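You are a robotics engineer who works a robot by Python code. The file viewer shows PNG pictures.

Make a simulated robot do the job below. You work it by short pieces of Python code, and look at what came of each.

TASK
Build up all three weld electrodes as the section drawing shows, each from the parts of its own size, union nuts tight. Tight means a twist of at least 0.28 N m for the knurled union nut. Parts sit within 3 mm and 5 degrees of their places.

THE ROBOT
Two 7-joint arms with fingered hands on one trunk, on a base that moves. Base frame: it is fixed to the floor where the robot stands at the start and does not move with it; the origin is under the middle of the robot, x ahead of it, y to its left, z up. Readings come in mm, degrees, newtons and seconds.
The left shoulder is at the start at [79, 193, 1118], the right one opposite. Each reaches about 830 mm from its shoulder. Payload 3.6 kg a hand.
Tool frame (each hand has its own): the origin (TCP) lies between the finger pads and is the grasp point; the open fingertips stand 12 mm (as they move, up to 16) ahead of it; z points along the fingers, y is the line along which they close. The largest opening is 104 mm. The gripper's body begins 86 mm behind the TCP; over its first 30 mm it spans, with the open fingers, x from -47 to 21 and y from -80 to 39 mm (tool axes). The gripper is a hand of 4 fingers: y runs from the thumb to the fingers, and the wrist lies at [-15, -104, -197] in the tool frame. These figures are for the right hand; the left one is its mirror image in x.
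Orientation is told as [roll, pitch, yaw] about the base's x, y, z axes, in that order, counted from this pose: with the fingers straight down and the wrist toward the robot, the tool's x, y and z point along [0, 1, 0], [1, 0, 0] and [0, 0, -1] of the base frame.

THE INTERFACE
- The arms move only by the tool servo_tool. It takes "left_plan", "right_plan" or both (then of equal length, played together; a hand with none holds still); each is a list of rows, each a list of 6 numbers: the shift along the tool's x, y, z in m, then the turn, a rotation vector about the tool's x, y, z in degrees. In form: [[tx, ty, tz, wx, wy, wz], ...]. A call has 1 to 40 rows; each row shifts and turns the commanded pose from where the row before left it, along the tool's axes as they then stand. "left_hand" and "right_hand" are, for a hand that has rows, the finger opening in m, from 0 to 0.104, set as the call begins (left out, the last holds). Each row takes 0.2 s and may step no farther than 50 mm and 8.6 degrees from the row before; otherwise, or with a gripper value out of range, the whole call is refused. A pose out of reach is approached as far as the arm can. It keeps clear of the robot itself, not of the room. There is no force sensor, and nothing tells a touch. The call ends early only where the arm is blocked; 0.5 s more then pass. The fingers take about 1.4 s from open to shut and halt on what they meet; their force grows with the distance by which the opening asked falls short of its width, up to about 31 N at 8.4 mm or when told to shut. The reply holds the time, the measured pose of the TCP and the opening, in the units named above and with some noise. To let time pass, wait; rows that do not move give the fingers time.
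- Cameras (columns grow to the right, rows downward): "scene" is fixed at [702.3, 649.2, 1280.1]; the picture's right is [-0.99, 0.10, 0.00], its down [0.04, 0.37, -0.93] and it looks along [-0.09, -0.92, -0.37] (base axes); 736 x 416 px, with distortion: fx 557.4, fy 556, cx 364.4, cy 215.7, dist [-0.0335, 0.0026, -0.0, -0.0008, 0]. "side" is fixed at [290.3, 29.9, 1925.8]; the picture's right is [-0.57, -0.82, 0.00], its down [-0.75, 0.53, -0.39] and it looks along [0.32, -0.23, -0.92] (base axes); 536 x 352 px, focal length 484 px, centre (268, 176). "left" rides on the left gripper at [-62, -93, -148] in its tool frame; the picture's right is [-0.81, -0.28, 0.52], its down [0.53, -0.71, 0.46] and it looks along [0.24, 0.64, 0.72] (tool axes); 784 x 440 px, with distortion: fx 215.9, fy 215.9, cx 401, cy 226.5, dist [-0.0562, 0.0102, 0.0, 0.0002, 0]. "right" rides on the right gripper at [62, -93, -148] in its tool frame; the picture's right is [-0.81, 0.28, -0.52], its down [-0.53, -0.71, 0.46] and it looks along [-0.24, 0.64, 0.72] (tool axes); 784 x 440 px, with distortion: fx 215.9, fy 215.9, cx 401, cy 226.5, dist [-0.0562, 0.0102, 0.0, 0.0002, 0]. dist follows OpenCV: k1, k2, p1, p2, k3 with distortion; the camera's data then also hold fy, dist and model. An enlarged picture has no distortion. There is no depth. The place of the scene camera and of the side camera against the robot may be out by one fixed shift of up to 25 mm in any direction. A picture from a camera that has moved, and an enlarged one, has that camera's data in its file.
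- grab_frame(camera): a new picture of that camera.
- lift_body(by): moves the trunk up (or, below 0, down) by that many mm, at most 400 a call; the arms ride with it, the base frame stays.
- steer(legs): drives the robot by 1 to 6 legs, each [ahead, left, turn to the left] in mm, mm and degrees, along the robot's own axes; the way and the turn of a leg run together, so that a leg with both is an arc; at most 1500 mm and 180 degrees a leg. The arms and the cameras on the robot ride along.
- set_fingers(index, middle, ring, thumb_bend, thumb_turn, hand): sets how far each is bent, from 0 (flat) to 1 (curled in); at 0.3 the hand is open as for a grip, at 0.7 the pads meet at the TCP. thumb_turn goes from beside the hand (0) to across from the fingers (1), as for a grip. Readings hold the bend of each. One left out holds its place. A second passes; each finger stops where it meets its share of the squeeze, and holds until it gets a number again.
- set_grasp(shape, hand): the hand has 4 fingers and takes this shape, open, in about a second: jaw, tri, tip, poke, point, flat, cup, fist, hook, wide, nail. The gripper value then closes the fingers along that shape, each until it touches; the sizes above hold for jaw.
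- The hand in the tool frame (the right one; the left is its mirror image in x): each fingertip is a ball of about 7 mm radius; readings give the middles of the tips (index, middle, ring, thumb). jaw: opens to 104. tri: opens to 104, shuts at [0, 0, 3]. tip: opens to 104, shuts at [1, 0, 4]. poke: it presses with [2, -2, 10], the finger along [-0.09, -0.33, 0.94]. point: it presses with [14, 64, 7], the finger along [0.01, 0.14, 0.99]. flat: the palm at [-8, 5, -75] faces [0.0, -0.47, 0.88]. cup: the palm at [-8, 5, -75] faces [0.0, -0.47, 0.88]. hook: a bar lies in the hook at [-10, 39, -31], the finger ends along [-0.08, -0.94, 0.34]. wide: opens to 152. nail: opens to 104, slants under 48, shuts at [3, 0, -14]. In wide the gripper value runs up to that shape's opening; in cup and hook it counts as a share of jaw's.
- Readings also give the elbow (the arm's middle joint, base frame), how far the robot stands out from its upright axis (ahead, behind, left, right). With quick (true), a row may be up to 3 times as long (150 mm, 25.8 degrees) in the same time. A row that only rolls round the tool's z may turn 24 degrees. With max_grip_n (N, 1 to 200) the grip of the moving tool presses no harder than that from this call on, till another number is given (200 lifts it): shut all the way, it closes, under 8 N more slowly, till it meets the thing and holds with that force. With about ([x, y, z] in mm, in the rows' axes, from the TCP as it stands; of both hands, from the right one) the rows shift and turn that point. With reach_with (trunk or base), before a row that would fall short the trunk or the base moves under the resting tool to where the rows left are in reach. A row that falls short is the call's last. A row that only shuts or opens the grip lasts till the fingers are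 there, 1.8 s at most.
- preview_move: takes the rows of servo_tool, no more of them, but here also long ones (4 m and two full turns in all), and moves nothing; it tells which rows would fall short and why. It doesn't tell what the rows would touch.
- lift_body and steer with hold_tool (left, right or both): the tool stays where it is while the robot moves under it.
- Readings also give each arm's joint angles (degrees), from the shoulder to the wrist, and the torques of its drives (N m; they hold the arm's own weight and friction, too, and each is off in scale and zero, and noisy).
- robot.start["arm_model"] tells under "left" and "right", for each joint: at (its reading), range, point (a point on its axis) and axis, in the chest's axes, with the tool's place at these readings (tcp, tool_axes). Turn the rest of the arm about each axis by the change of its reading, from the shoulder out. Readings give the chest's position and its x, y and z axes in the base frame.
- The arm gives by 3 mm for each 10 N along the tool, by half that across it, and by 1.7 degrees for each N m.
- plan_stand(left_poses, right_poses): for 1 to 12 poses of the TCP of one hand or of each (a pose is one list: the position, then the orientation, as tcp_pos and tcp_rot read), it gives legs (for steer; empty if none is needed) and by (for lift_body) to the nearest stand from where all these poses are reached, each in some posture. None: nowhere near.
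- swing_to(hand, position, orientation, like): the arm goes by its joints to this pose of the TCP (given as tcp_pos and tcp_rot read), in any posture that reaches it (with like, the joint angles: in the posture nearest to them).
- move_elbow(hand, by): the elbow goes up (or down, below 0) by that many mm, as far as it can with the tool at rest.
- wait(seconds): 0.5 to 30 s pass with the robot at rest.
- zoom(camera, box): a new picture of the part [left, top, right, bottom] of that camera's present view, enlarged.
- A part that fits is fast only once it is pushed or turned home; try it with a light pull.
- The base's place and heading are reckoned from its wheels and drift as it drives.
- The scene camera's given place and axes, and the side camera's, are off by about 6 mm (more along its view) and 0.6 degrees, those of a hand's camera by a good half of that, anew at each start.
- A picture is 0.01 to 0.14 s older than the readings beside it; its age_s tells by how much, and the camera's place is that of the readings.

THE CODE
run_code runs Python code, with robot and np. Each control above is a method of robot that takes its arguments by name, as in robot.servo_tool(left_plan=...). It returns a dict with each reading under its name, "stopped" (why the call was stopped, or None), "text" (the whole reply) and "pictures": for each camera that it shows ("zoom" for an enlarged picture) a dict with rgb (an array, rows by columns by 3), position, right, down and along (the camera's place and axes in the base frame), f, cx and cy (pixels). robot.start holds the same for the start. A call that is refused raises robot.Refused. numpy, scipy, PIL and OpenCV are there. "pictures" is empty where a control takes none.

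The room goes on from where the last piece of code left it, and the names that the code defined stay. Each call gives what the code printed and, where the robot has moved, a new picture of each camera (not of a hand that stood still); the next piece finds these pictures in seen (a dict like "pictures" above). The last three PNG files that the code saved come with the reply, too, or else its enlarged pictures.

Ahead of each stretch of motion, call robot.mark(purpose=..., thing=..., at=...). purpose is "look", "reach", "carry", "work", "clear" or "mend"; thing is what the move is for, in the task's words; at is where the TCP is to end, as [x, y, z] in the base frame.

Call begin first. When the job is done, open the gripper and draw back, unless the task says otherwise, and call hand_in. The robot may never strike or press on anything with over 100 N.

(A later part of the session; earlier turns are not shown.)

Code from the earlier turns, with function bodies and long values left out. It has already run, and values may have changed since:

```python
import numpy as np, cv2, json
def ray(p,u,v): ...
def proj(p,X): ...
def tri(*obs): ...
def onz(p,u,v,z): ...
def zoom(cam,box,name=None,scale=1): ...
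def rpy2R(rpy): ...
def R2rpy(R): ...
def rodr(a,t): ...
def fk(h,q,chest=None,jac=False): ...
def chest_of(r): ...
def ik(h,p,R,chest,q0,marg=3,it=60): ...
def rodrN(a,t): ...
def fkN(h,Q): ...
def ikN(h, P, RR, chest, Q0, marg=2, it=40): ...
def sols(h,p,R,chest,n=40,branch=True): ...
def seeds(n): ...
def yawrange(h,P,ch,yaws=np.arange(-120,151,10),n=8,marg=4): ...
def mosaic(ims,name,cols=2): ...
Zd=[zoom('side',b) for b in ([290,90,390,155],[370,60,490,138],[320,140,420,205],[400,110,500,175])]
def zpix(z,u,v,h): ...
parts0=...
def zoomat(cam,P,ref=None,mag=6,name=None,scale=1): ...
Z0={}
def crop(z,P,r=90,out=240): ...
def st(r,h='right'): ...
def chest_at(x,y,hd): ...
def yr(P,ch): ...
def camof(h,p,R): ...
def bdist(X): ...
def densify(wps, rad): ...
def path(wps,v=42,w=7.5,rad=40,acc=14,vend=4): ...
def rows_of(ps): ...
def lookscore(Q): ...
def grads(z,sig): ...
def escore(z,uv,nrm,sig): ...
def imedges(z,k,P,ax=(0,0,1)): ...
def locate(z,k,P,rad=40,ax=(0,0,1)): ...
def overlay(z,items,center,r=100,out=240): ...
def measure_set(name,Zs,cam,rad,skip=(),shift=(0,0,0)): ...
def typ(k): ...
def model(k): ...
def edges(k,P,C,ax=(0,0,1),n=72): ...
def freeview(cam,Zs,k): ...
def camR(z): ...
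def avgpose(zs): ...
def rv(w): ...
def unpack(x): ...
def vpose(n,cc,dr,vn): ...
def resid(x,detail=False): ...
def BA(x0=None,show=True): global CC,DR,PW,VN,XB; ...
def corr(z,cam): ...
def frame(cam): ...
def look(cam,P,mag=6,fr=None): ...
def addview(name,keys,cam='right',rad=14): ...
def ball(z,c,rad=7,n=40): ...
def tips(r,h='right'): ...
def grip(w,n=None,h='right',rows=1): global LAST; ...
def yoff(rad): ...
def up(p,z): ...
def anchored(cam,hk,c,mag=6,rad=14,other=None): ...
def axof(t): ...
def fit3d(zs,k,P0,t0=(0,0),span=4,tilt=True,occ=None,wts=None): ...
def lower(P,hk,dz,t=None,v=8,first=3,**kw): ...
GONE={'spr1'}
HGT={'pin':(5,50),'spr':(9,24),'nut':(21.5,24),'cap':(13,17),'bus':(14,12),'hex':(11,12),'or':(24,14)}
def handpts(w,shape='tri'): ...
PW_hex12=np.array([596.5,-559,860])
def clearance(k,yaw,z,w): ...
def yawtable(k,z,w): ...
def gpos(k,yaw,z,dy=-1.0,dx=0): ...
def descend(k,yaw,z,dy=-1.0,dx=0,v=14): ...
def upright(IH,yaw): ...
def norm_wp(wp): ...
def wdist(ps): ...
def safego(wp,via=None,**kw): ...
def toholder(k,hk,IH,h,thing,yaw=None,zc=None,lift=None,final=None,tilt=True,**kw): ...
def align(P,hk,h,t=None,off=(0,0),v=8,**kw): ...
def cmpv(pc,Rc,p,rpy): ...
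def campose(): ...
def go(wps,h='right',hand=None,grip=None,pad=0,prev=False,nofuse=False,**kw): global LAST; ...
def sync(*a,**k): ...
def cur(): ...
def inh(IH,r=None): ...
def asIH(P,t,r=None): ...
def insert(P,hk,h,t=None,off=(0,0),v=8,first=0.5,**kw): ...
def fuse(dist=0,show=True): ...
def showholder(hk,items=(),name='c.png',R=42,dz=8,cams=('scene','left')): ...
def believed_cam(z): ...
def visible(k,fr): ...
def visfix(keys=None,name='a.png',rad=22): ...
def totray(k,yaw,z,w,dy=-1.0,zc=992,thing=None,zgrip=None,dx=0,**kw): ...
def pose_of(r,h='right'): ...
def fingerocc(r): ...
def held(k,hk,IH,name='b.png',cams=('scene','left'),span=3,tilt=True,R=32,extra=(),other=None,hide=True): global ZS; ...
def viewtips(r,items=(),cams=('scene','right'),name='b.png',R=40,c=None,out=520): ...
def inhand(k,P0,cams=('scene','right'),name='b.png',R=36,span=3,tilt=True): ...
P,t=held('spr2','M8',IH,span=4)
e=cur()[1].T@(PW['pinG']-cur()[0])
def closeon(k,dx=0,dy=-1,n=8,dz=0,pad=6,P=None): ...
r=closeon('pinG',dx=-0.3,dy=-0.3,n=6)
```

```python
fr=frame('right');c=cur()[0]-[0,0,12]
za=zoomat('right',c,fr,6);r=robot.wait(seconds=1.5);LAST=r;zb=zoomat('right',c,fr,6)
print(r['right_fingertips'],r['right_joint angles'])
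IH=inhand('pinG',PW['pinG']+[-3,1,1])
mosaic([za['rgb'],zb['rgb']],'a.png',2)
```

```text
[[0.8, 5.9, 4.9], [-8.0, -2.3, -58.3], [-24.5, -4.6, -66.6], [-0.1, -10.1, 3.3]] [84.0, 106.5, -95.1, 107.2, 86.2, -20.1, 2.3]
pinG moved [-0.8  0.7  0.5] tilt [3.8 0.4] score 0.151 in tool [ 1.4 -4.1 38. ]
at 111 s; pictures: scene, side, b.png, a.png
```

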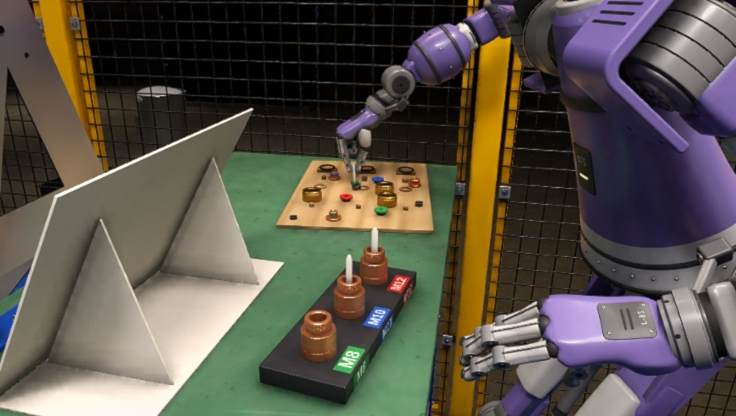

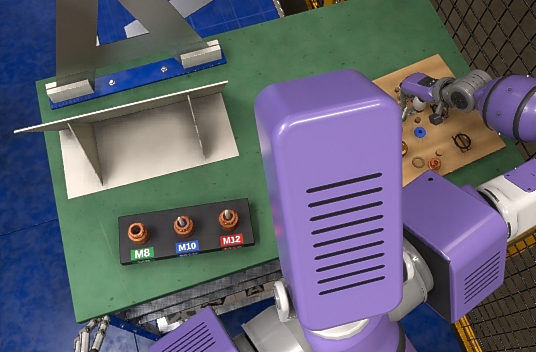

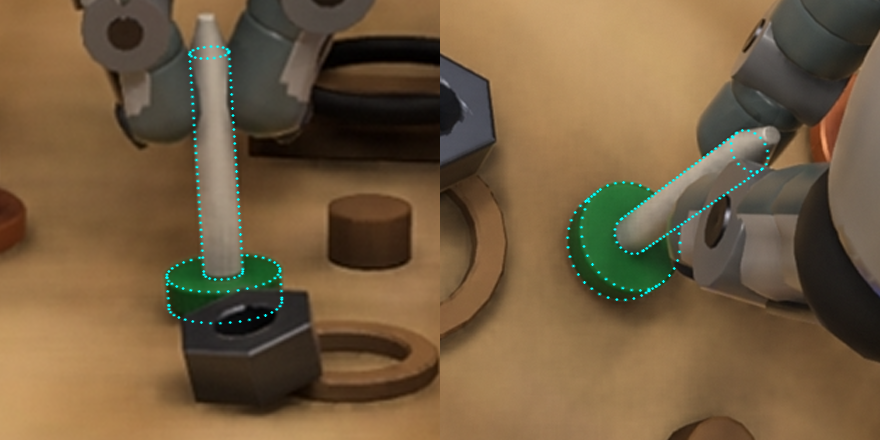

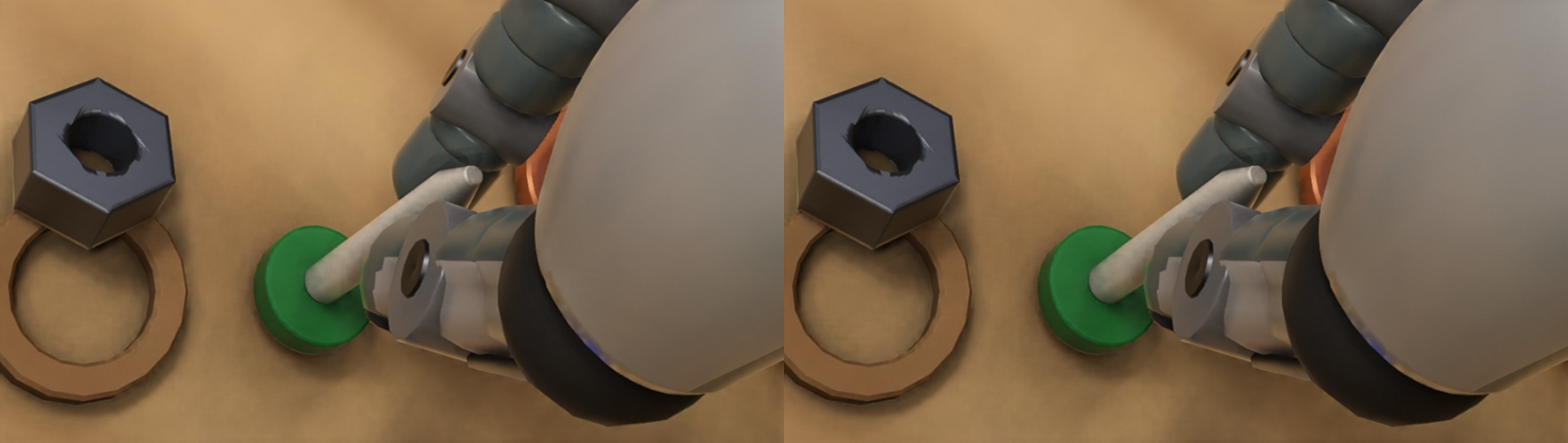

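```python
r=toholder('pinG','M8',IH,6,'green guide pin',final=-13,zc=1012,lift=950)
P,t=held('pinG','M8',IH,R=42,span=4)
```

```text
22 rows t 116.3 stopped None | right [702.1, 94.0, 975.8] [0.7, -4.1, 20.1] gap 0.5 q [97.4, -0.1, -88.7, 98.7, 35.6, -84.6, 79.2]
   read-cmd [ 0.7 -0.2  2.6] cam-cmd [ 0.5 -1.   4.4] rot [0.45, -0.29, 0.07]
pinG rel holder [0.17, 0.75, 8.61] tilt [0.1 0.1] score 0.187 in tool [ 2.6 -4.4 38.6] [([0.9, -0.2], 0.14), ([-3.1, -4.1], 0.19)]
at 116 s; pictures: scene, right, side, b.png
```

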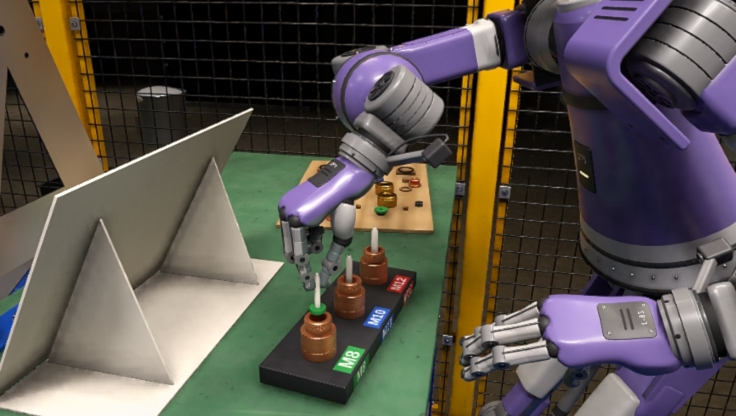

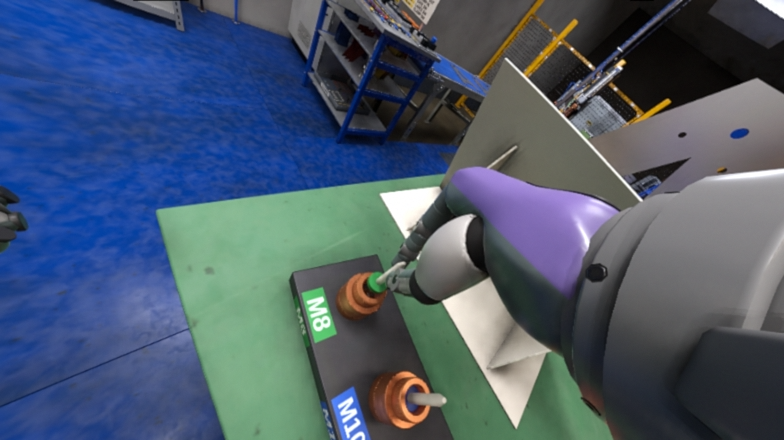

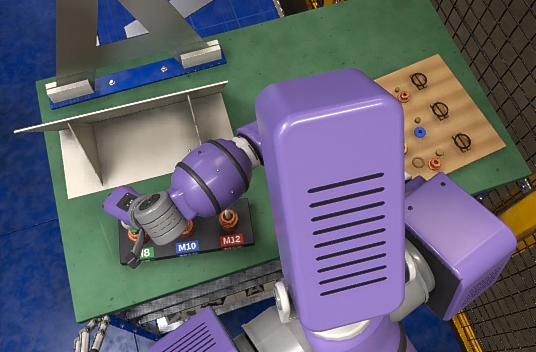

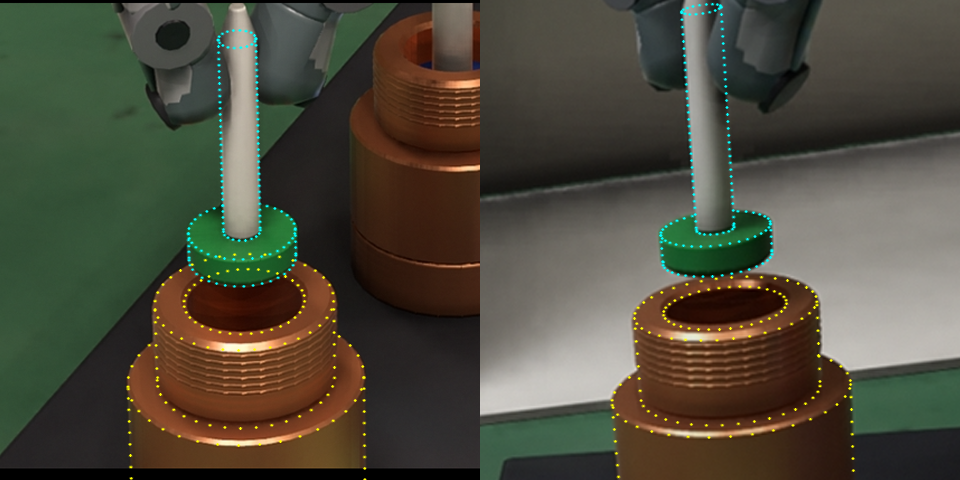

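```python
r=insert(P,'M8',-12.5,first=3)
showholder('M8',[('pinG',-12.5)])
for k in ('or1','or2','or3'): yawtable(k,875,54)
mosaic([crop(Z0['side',k],parts0[k],90,400) for k in('or1','or2','or3')],'a.png',3)
for k in ('or1','or2','or3'):
    z=corr(Z0['side',k],'side');print(k,proj(z,PW[k]))
```

```text
5 rows t 117.8 stopped None | right [701.3, 92.7, 953.9] [0.7, -4.1, 20.1] gap 0.6 q [96.3, 0.0, -91.2, 97.9, 34.0, -82.4, 80.6]
   read-cmd [-0.5 -0.2 -1.4] cam-cmd [-1.2 -0.2  0.1] rot [0.09, -0.0, -0.02]
or1 [(-70, 30, 'capR', 353), (-50, 32, 'or2', 366), (-30, 24, 'or2', 390), (-10, 24, 'or2', 422), (10, 24, 'or2', 456), (30, 33, 'or2', 488), (50, 36, 'bushB', 515), (70, 29, 'capR', 535), (90, 27, 'capR', 546)]
or2 [(-70, 21, 'bushB', 406), (-50, 30, 'bushB', 411), (-30, 24, 'or3', 430), (-10, 22, 'or1', 458), (10, 24, 'or3', 492), (30, 28, 'capB', 526), (50, 28, 'capB', 557), (70, 27, 'bushB', 582), (90, 22, 'bushB', 598)]
or3 [(-70, 3, 'capB', 475), (-50, 11, 'capB', 474), (-30, 26, 'capB', 487), (-10, 22, 'or2', 512), (10, 26, 'or2', 545), (30, 35, 'capB', 580), (50, 22, 'capB', 613), (70, 9, 'capB', 641), (90, 2, 'capB', 661)]
or1 [274.1 179.7]
or2 [271.9 181. ]
or3 [271.1 181. ]
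at 118 s; pictures: scene, right, side, c.png, a.png
```

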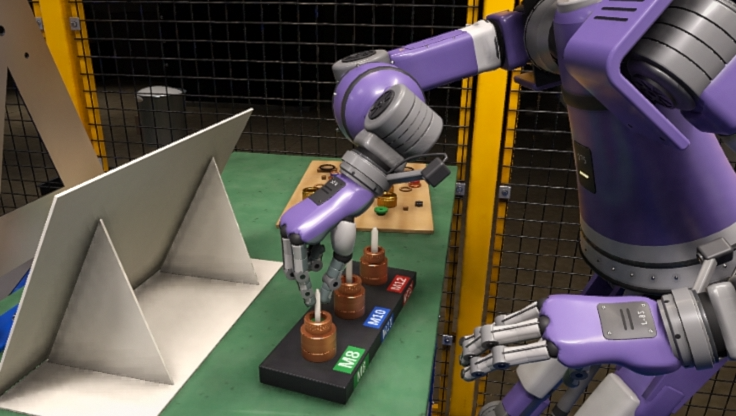

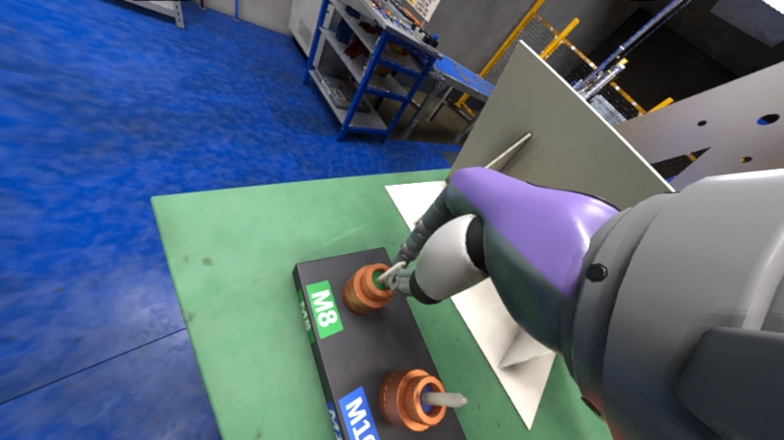

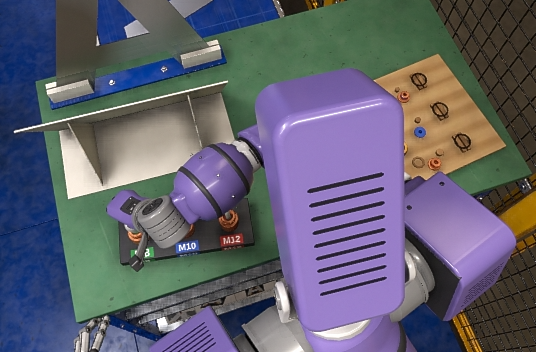

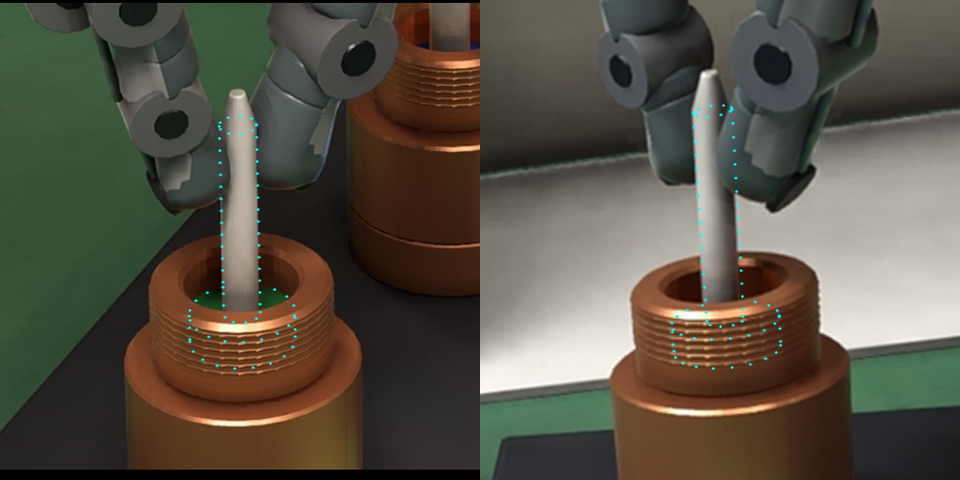

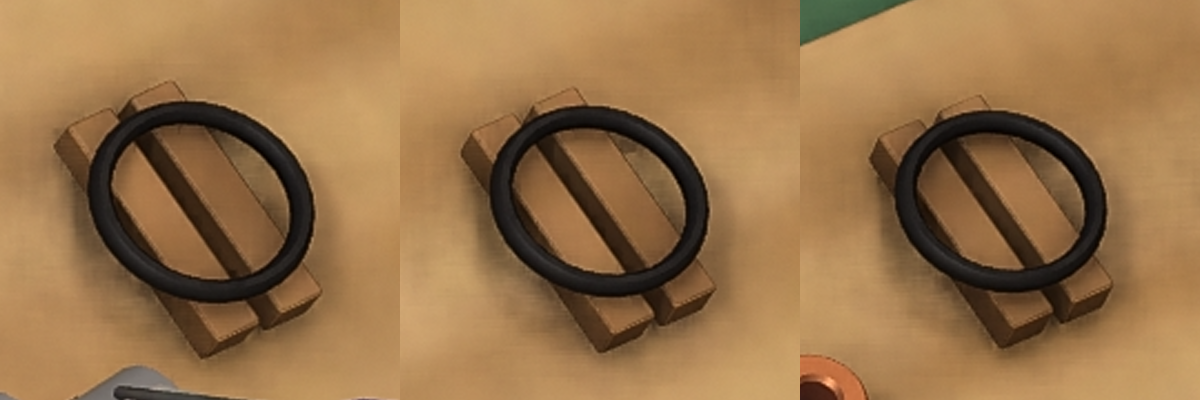

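```python
robot.mark(purpose='clear',thing='green guide pin',at=up(cur()[0],992).round().tolist())
LAST=r=robot.set_grasp(shape='tri',hand='right')
showholder('M8',[('pinG',-14)])
def topview(z,c,R=40,out=400):
    g=np.linspace(-R,R,out);X=np.stack([c[0]-g[:,None]+0*g[None],c[1]-g[None]+0*g[:,None],np.full((out,out),c[2])],-1)
    uv=proj(z,X.reshape(-1,3)).reshape(out,out,2).astype(np.float32);return cv2.remap(z['rgb'],uv[...,0],uv[...,1],cv2.INTER_CUBIC)
mosaic([topview(corr(Z0['side',k],'side'),up(PW[k],869)) for k in('or1','or2','or3')],'a.png',3)
```

```text
at 122 s; pictures: scene, right, side, c.png, a.png
```

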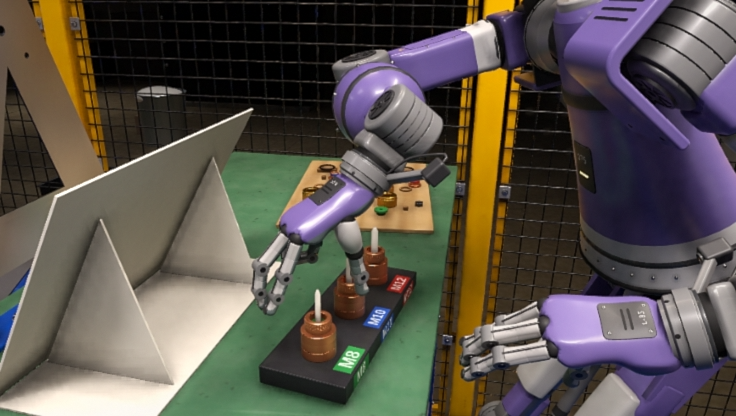

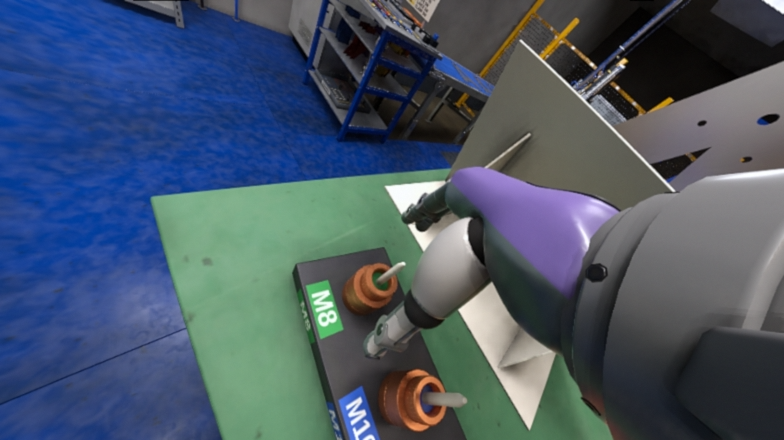

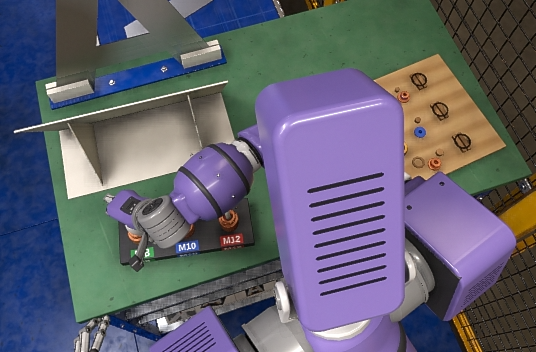

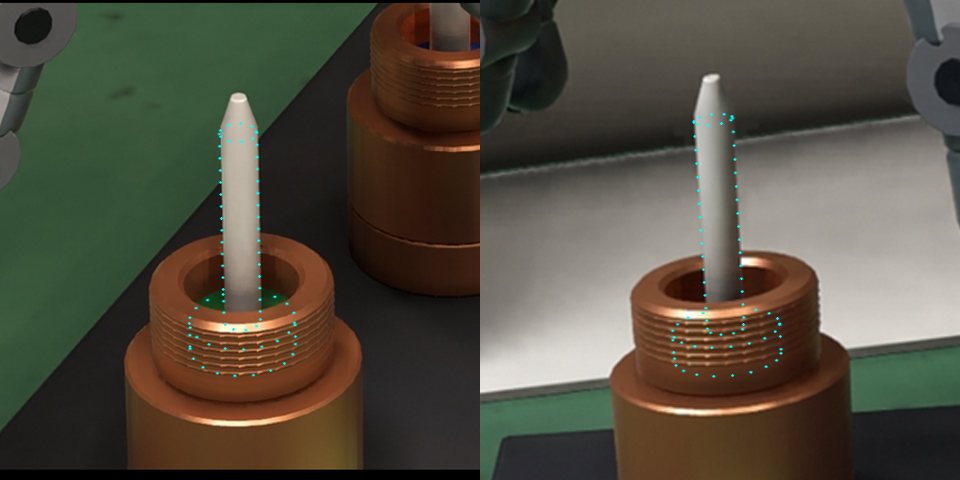

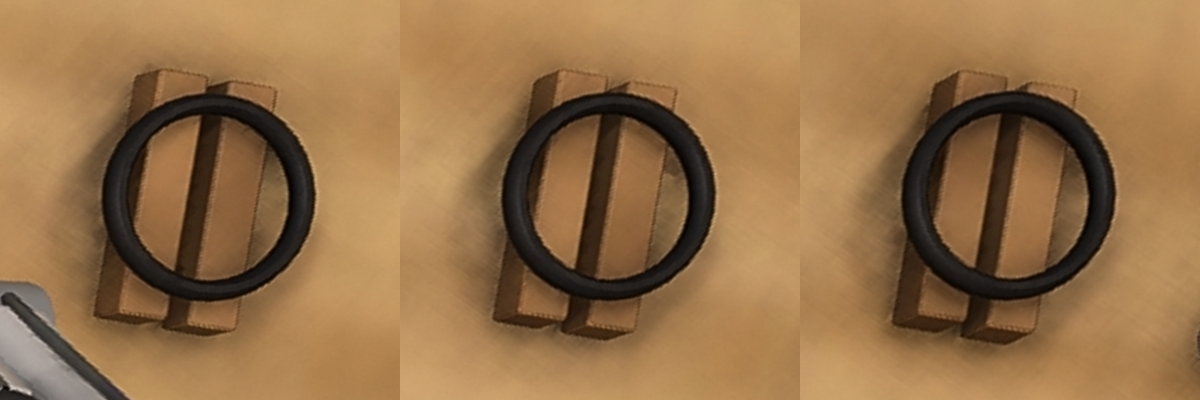

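```python
cA,cB,cC,cD=[corr(z,'side') for z in Zd]
PEGS=[(onz(cA,231,143,869),6.5,9),(onz(cA,333,315,869),6.5,9),(onz(cC,282,582-352,869),6.5,9),(onz(cB,659-536,131,870),6.5,10),(onz(cB,751-536,267,870),8,10),(onz(cD,750-536,578-352,870),10,10),
      (onz(cA,466,47,863),17,3),(onz(cB,659-536,312,863),17,3),(onz(cD,635-536,633-352,863),17,3)]
print([p[0] for p in PEGS])
def clearance(k,yaw,z,w,shape='tri'):
    Hh=handpts(w,shape);p=up(PW[k] if k in PW else PW_hex12,z);X=p+Hh[:,:3]@rpy2R([0,0,yaw]).T;best=(99,'')
    obs=[(j,Q)+HGT[j[:2] if j[:2]=='or' else j[:3]] for j,Q in list(PW.items())+[('hex12',PW_hex12)] if not(j==k or j in GONE or j[0]=='M')]
    obs+=[('peg%d'%i,)+p_ for i,p_ in enumerate(PEGS)]+[('rail',PW[j],26,9) for j in('or1','or2','or3') if j!=k]
    for j,Q,rr,hh in obs:
        d=np.hypot(np.maximum(np.linalg.norm(X[:,:2]-Q[:2],axis=1)-rr,0),np.maximum(X[:,2]-860-hh,0))-Hh[:,3]
        best=min(best,(round(d.min()),j))
    return best
print(clearance('or1',62,874,54),clearance('or2',58,874,54),clearance('or3',-78,874,54))
r=totray('or1',62,897,54,thing='sealing ring',zgrip=874,zc=995)
visfix()
viewtips(r,[('or1',PW['or1'])],R=48,c=PW['or1']+[0,0,8])
```

```text
[array([ 699.1, -455.3,  869. ]), array([ 601.1, -437.6,  869. ]), array([ 502.5, -420.3,  869. ]), array([ 667.1, -642.7,  870. ]), array([ 568.8, -625.4,  870. ]), array([ 470.1, -607.7,  870. ]), array([ 678.3, -584.2,  863. ]), array([ 578.7, -567.6,  863. ]), array([ 480.9, -549.7,  863. ])]
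(9, 'peg5') (11, 'peg4') (2, 'capB')
24 rows t 129.1 stopped None | right [462.0, -671.2, 900.4] [-0.3, 0.2, 61.9] gap 54.2 q [105.0, 107.4, -113.4, 72.2, 140.3, -73.7, -115.4]
   read-cmd [2.1 0.8 3.4] cam-cmd [ 1.9 -0.2  3.9] rot [-0.26, -0.2, -0.13]
   visfix [-1.1 -0.4 -0.9] [('capR', 0.3), ('nutC', 0.1), ('nutB', 0.3), ('bushG', 0.4), ('capG', 0.3)]
at 129 s; pictures: scene, right, side, a.png, b.png
```

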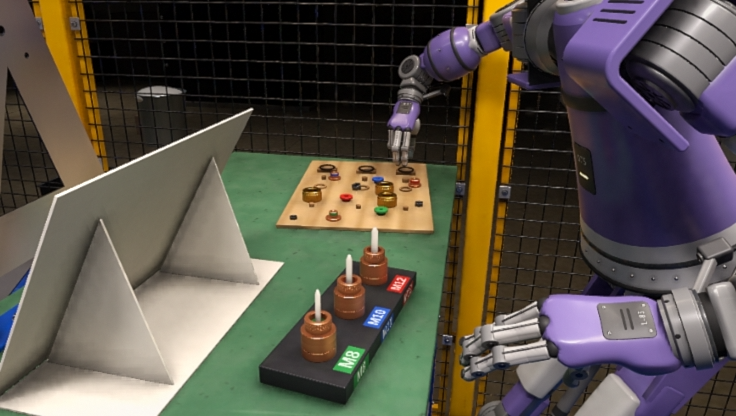

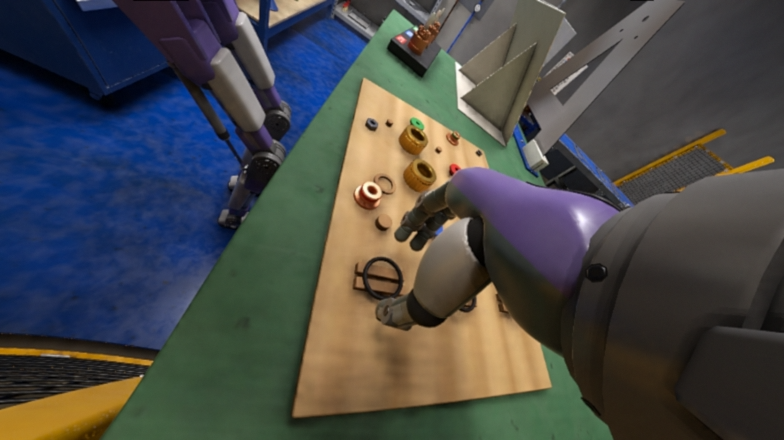

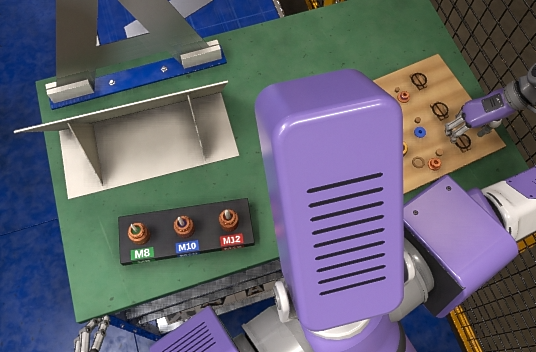

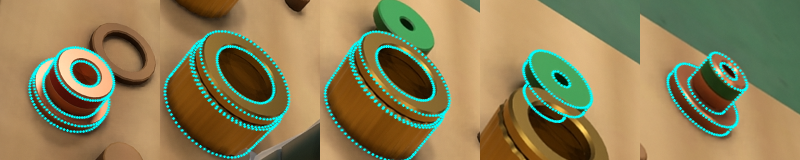

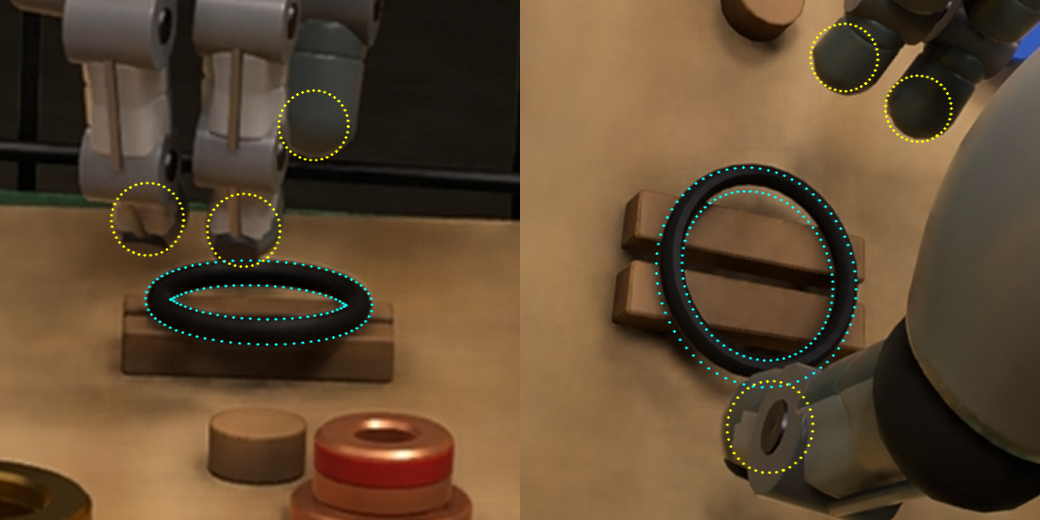

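```python
visfix(['or1','capR','nutC'],name=None)
r=descend('or1',62,873.5,dy=-0.7,dx=0)
visfix(['or1','capR','nutC'],name=None);e=cur()[1].T@(PW['or1']-cur()[0]);print('in tool',e,r['right_fingertips'])
viewtips(r,[('or1',PW['or1'])],R=42,c=PW['or1'],out=640)
```

```text
visfix [-0.6 -0.7  0.3] [('or1', 0.4), ('capR', 0.3), ('nutC', 0.3)]
4 rows t 130.1 stopped None | right [458.2, -670.1, 873.6] [0.2, 0.5, 61.9] gap 54.2 q [105.6, 104.6, -119.9, 69.8, 144.3, -70.6, -119.3]
   read-cmd [-1.6  2.1  0.1] cam-cmd [-2.2  1.3  1. ] rot [-0.3, 0.33, -0.13]
   visfix [-0.7  0.1  0.6] [('or1', 0.3), ('capR', 0.4), ('nutC', 0.1)]
in tool [-1.5 -0.7  2.7] [[8.7, 34.4, 3.5], [-9.7, 33.9, 3.9], [-24.9, -7.7, -55.1], [-0.7, -35.2, 3.1]]
at 130 s; pictures: scene, right, side, b.png
```

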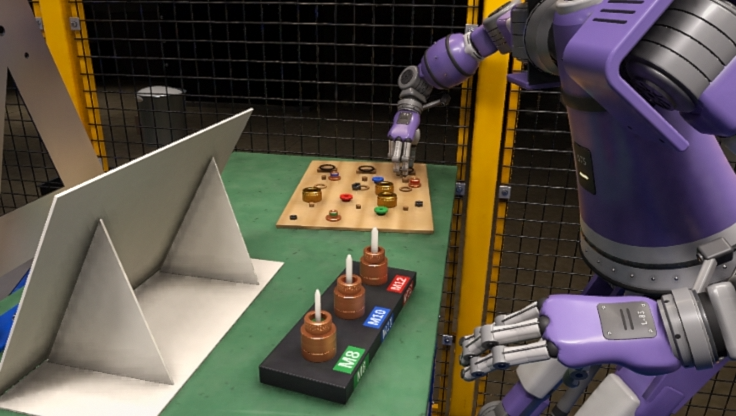

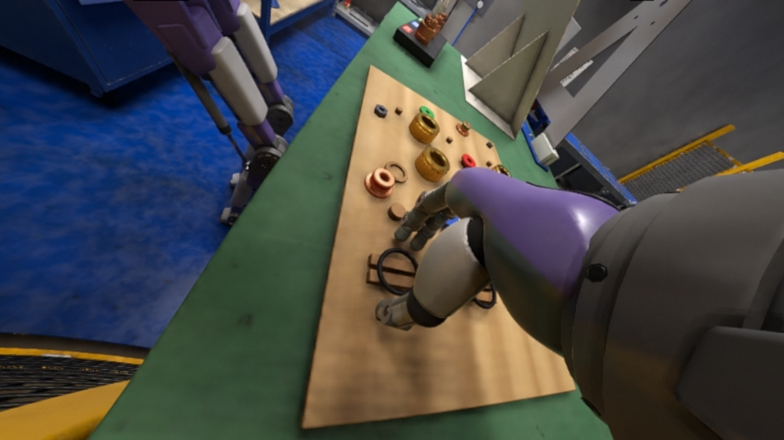

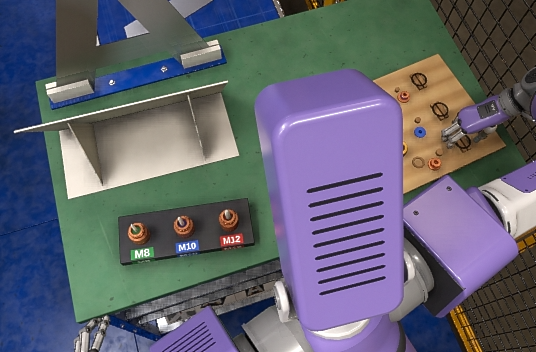

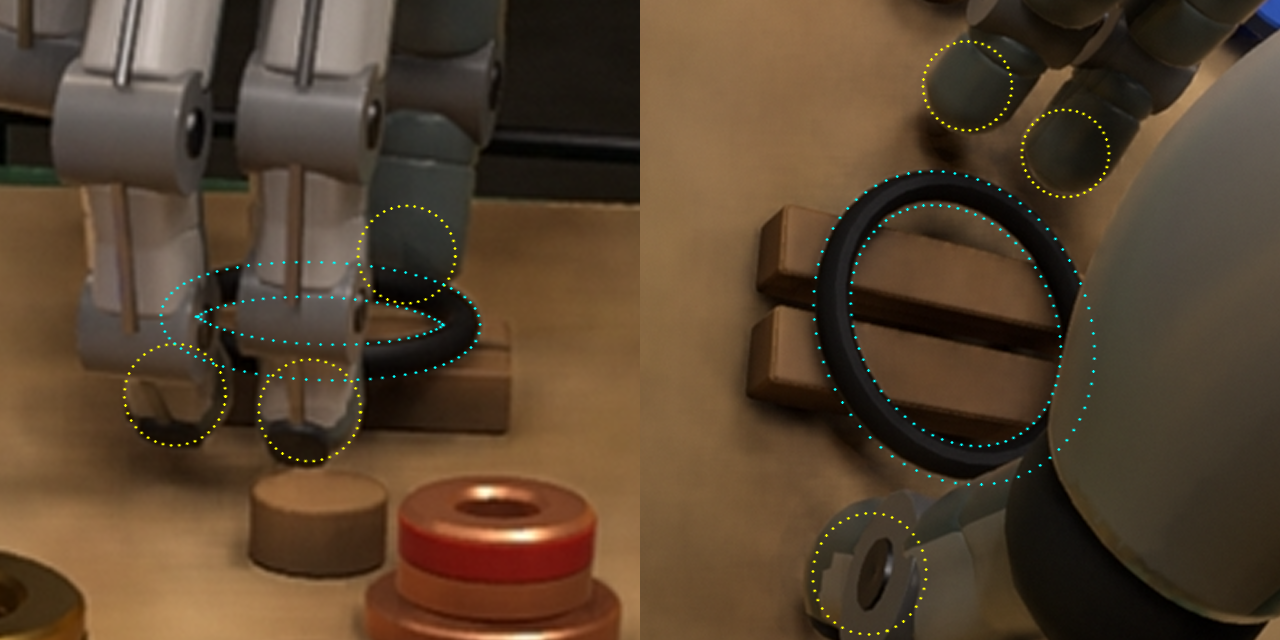

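```python
r=grip(0,6)
IH=inhand('or1',PW['or1'],R=38)
```

```text
t 131.4 stopped None | right [458.4, -670.3, 874.0] [0.2, 0.5, 61.9] gap 36.2 q [105.6, 104.7, -119.8, 69.8, 144.2, -70.6, -119.2]
   tips [[8.9, 23.6, 3.3], [-8.9, 25.1, 3.9], [-24.6, -6.5, -56.2], [-0.2, -26.2, 3.5]] [0.57, 0.57, 0.96, 0.55, 1.0] None
or1 moved [-0.1 -0.2  0.4] tilt [-0.4  0.4] score 0.157 in tool [-1.4 -0.9  2.2]
at 131 s; pictures: scene, right, side, b.png
```

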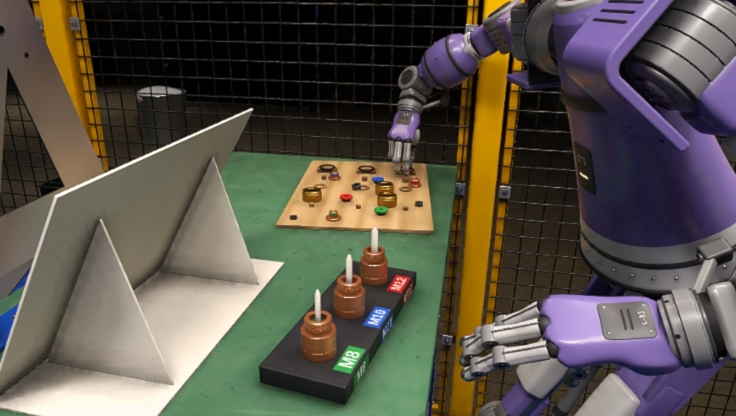

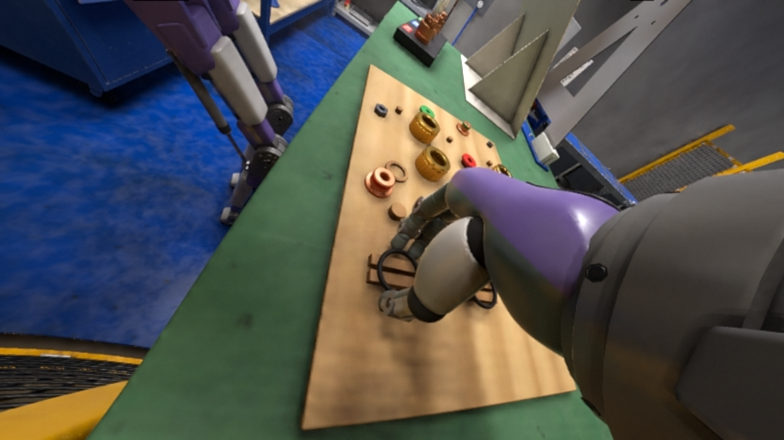

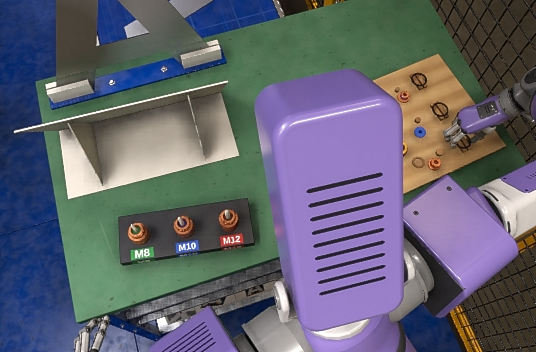

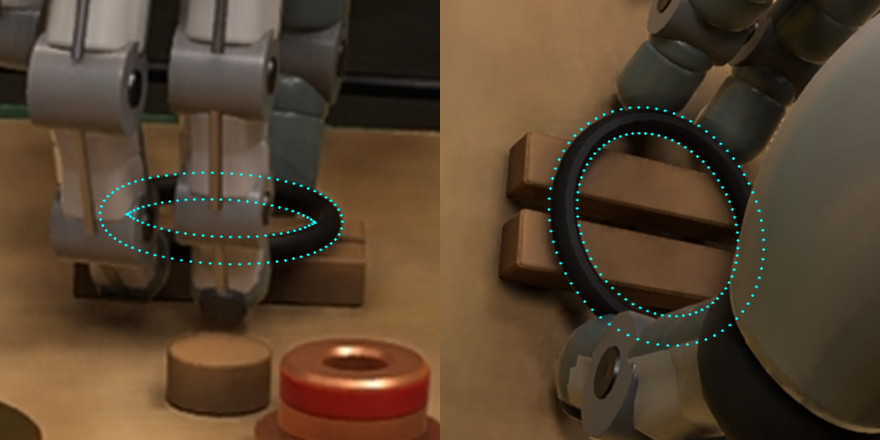

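```python
r=toholder('or1','M8',IH,8,'sealing ring',final=-12,zc=994,lift=925,tilt=False)
P,t=held('or1','M8',IH,R=38,span=4)
```

```text
25 rows t 136.9 stopped None | right [699.7, 96.3, 939.9] [0.2, 0.0, 20.1] gap 35.3 q [94.6, -1.4, -90.3, 93.8, 36.8, -81.9, 77.3]
   read-cmd [ 0.1 -0.5  0.7] cam-cmd [ 1.1 -0.9  2.5] rot [0.19, 0.01, 0.09]
or1 rel holder [0.41, -0.94, 9.68] tilt [0.5 0.2] score 0.186 in tool [-1.6 -1.1  2.1] [([1.4, -0.4], 0.09), ([-3.2, -3.9], 0.13)]
at 137 s; pictures: scene, right, side, b.png
```

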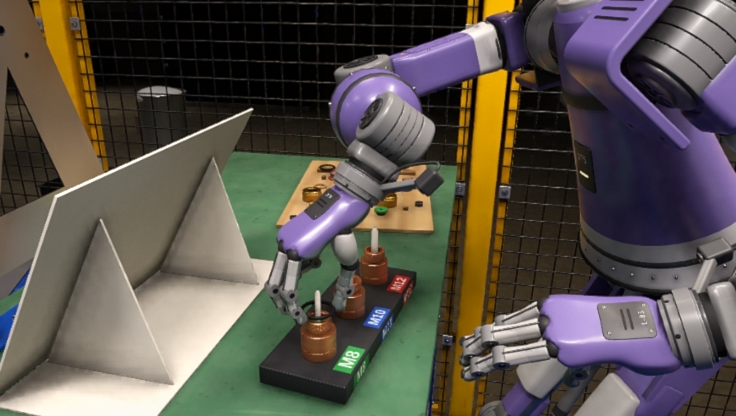

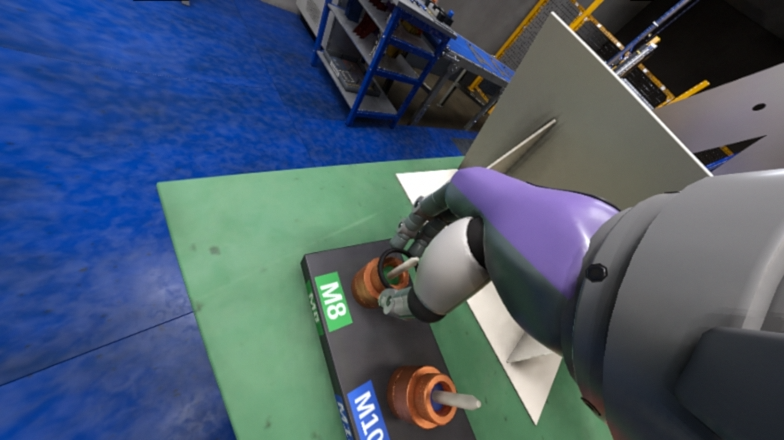

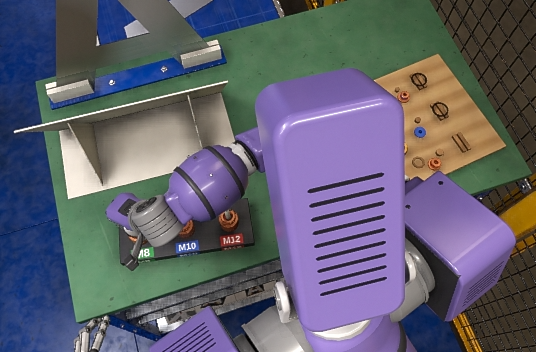

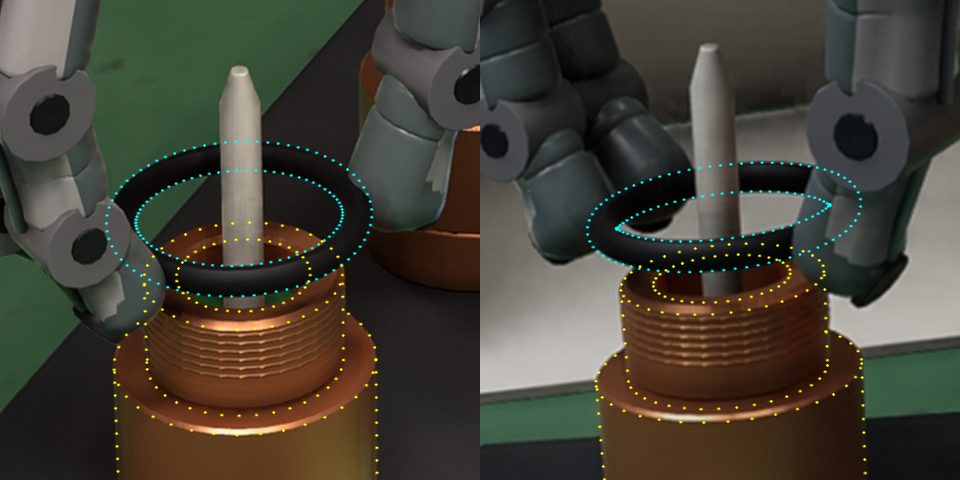

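```python
IH=asIH(P,t)
r=insert(P,'M8',-10.5,first=4,v=6)
showholder('M8',[('or1',-10.5)],dz=0)
```

```text
5 rows t 138.1 stopped None | right [699.3, 97.7, 919.7] [0.2, -0.1, 20.1] gap 35.3 q [92.5, -1.9, -91.7, 92.0, 34.5, -80.2, 77.6]
   read-cmd [-0.4  0.7 -0.9] cam-cmd [-0.8  1.  -0.1] rot [0.05, -0.07, 0.03]
at 138 s; pictures: scene, right, side, c.png
```

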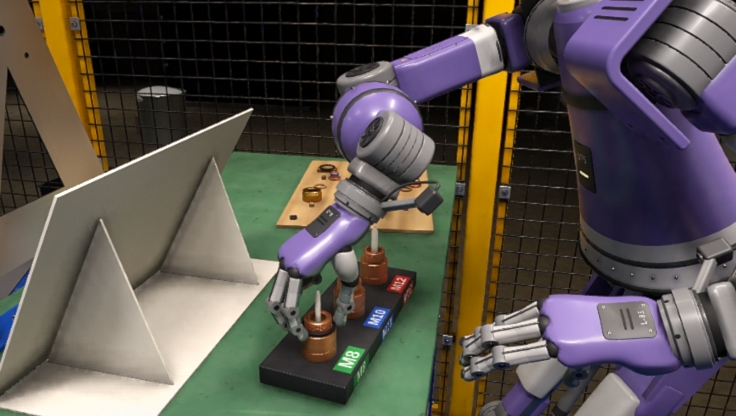

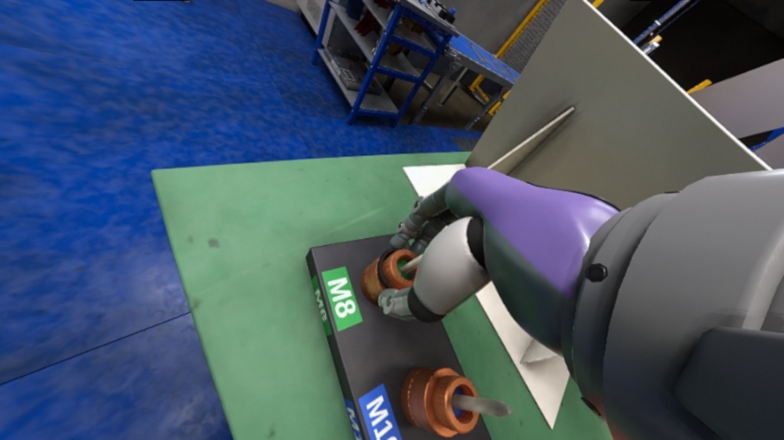

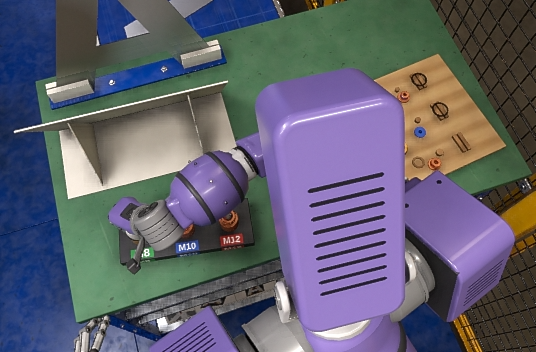

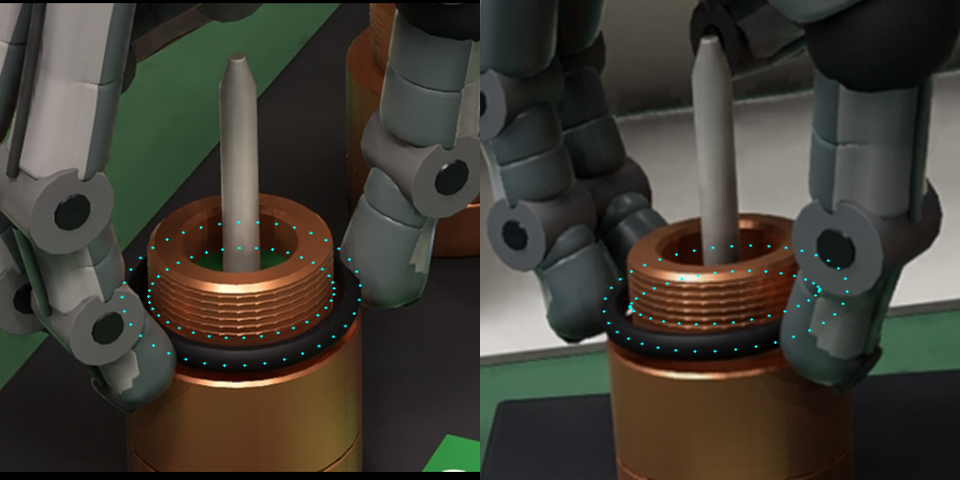

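```python
robot.mark(purpose='clear',thing='sealing ring',at=up(cur()[0],995).round().tolist())
r=grip(54)
showholder('M8',[('or1',-13.8)],dz=0)
r=totray('or2',58,897,54,thing='sealing ring',zgrip=874,zc=995)
visfix(['or2','bushB','nutC','capR'],name=None)
r=descend('or2',58,873.5,dy=-0.9,dx=-0.3)
visfix(['or2','bushB','nutC','capR'],name=None);e=cur()[1].T@(PW['or2']-cur()[0]);print('in tool',e)
if abs(e[0])<2.2 and abs(e[1]+.9)<2 and 1<e[2]<3.4:
    r=grip(0,6);IH=inhand('or2',PW['or2'],R=38)
```

```text
t 139.6 stopped None | right [699.1, 97.9, 919.8] [0.2, -0.1, 20.2] gap 53.7 q [92.5, -1.9, -91.7, 92.0, 34.5, -80.2, 77.6]
   tips [[9.0, 34.3, 4.4], [-9.1, 34.0, 2.9], [-25.8, -6.9, -56.5], [-0.3, -35.1, 3.0]] [0.49, 0.49, 0.95, 0.5, 1.0] None
25 rows t 145.0 stopped None | right [557.8, -688.3, 895.7] [0.0, 0.1, 57.8] gap 53.7 q [91.3, 90.3, -102.7, 54.8, 149.3, -73.5, -113.0]
   read-cmd [-0.8  1.  -1.3] cam-cmd [-0.3  0.2  1. ] rot [-0.1, -0.03, -0.23]
   visfix [-1.4 -0.7 -0.1] [('or2', 0.3), ('bushB', 0.2), ('nutC', 0.1), ('capR', 0.5)]
4 rows t 146.1 stopped None | right [559.9, -687.3, 873.5] [0.1, 0.2, 58.0] gap 53.7 q [87.9, 87.0, -104.5, 51.2, 154.0, -72.4, -116.7]
   read-cmd [1.6 1.9 0. ] cam-cmd [ 0.9  0.5 -0.2] rot [-0.05, 0.2, -0.02]
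   visfix [0.  0.7 1.6] [('or2', 0.1), ('bushB', 0.1), ('nutC', 0.3), ('capR', 0.6)]
in tool [-0.5 -2.   3.5]
at 146 s; pictures: scene, right, side, c.png
```

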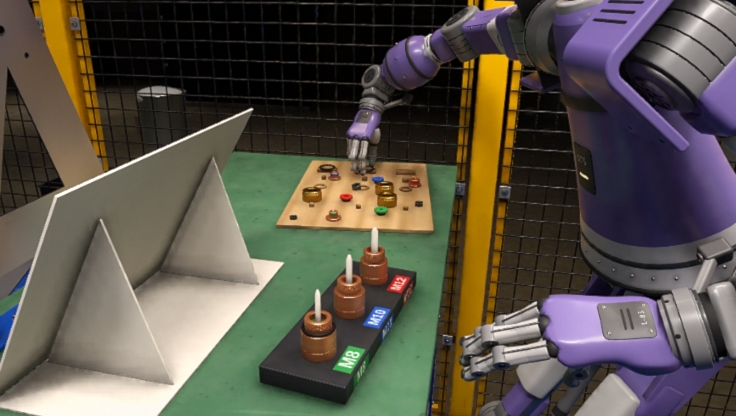

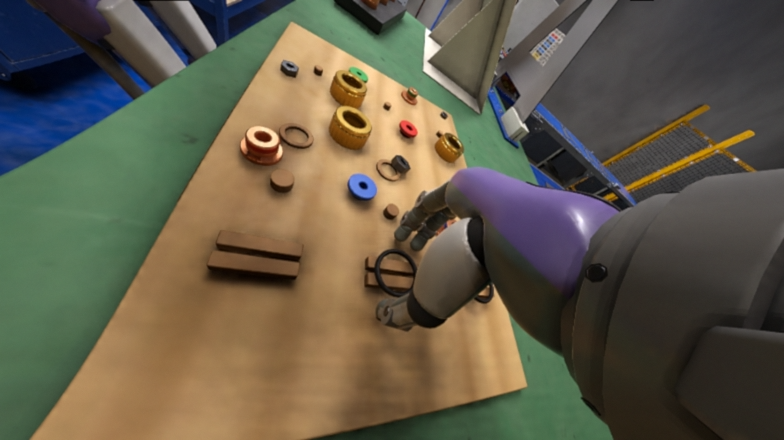

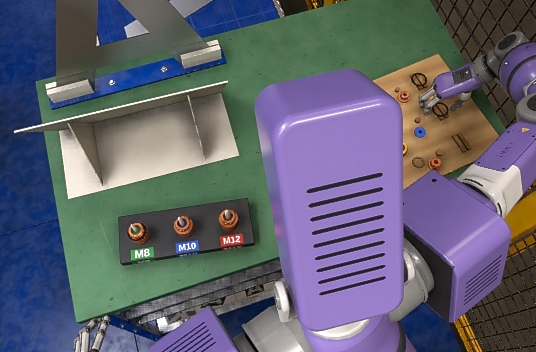

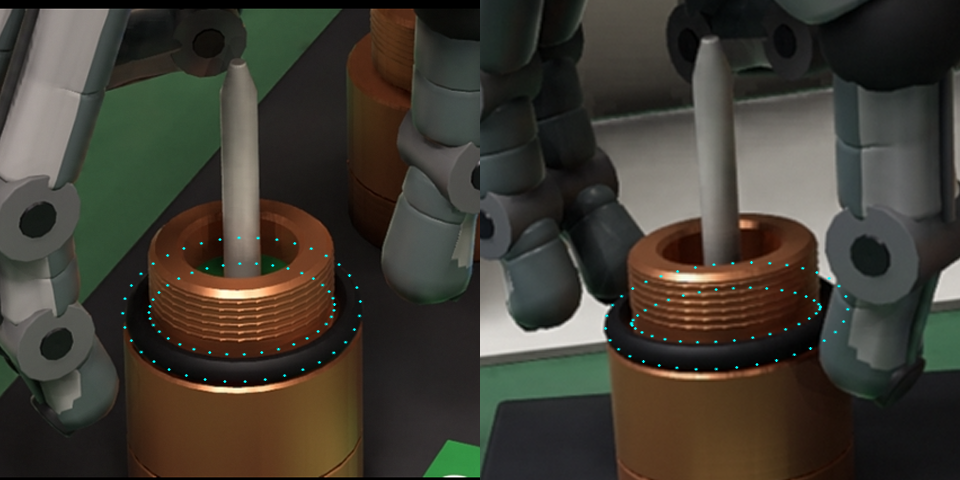

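```python
r=closeon('or2',dx=-0.5,dy=-1,n=6,dz=1.4,pad=5)
visfix(['bushB','nutC','capR'],name=None)
IH=inhand('or2',PW['or2'],R=38)
```

```text
shift [-0.  -1.   1.4]
6 rows t 147.8 stopped None | right [557.5, -688.1, 873.1] [0.1, 0.3, 58.0] gap 34.5 q [87.6, 86.9, -104.7, 50.8, 154.3, -72.4, -117.2]
   tips [[9.9, 22.8, 4.7], [-9.4, 22.7, 4.4], [-25.0, -6.8, -59.7], [-0.1, -27.0, 3.2]]
   visfix [-1.1 -0.4 -0.8] [('bushB', 0.3), ('nutC', 0.3), ('capR', 0.2)]
or2 moved [-0.7 -0.2  1. ] tilt [ 0.4 -1.5] score 0.141 in tool [-0.8 -0.6  0.3]
at 148 s; pictures: scene, right, side, b.png
```

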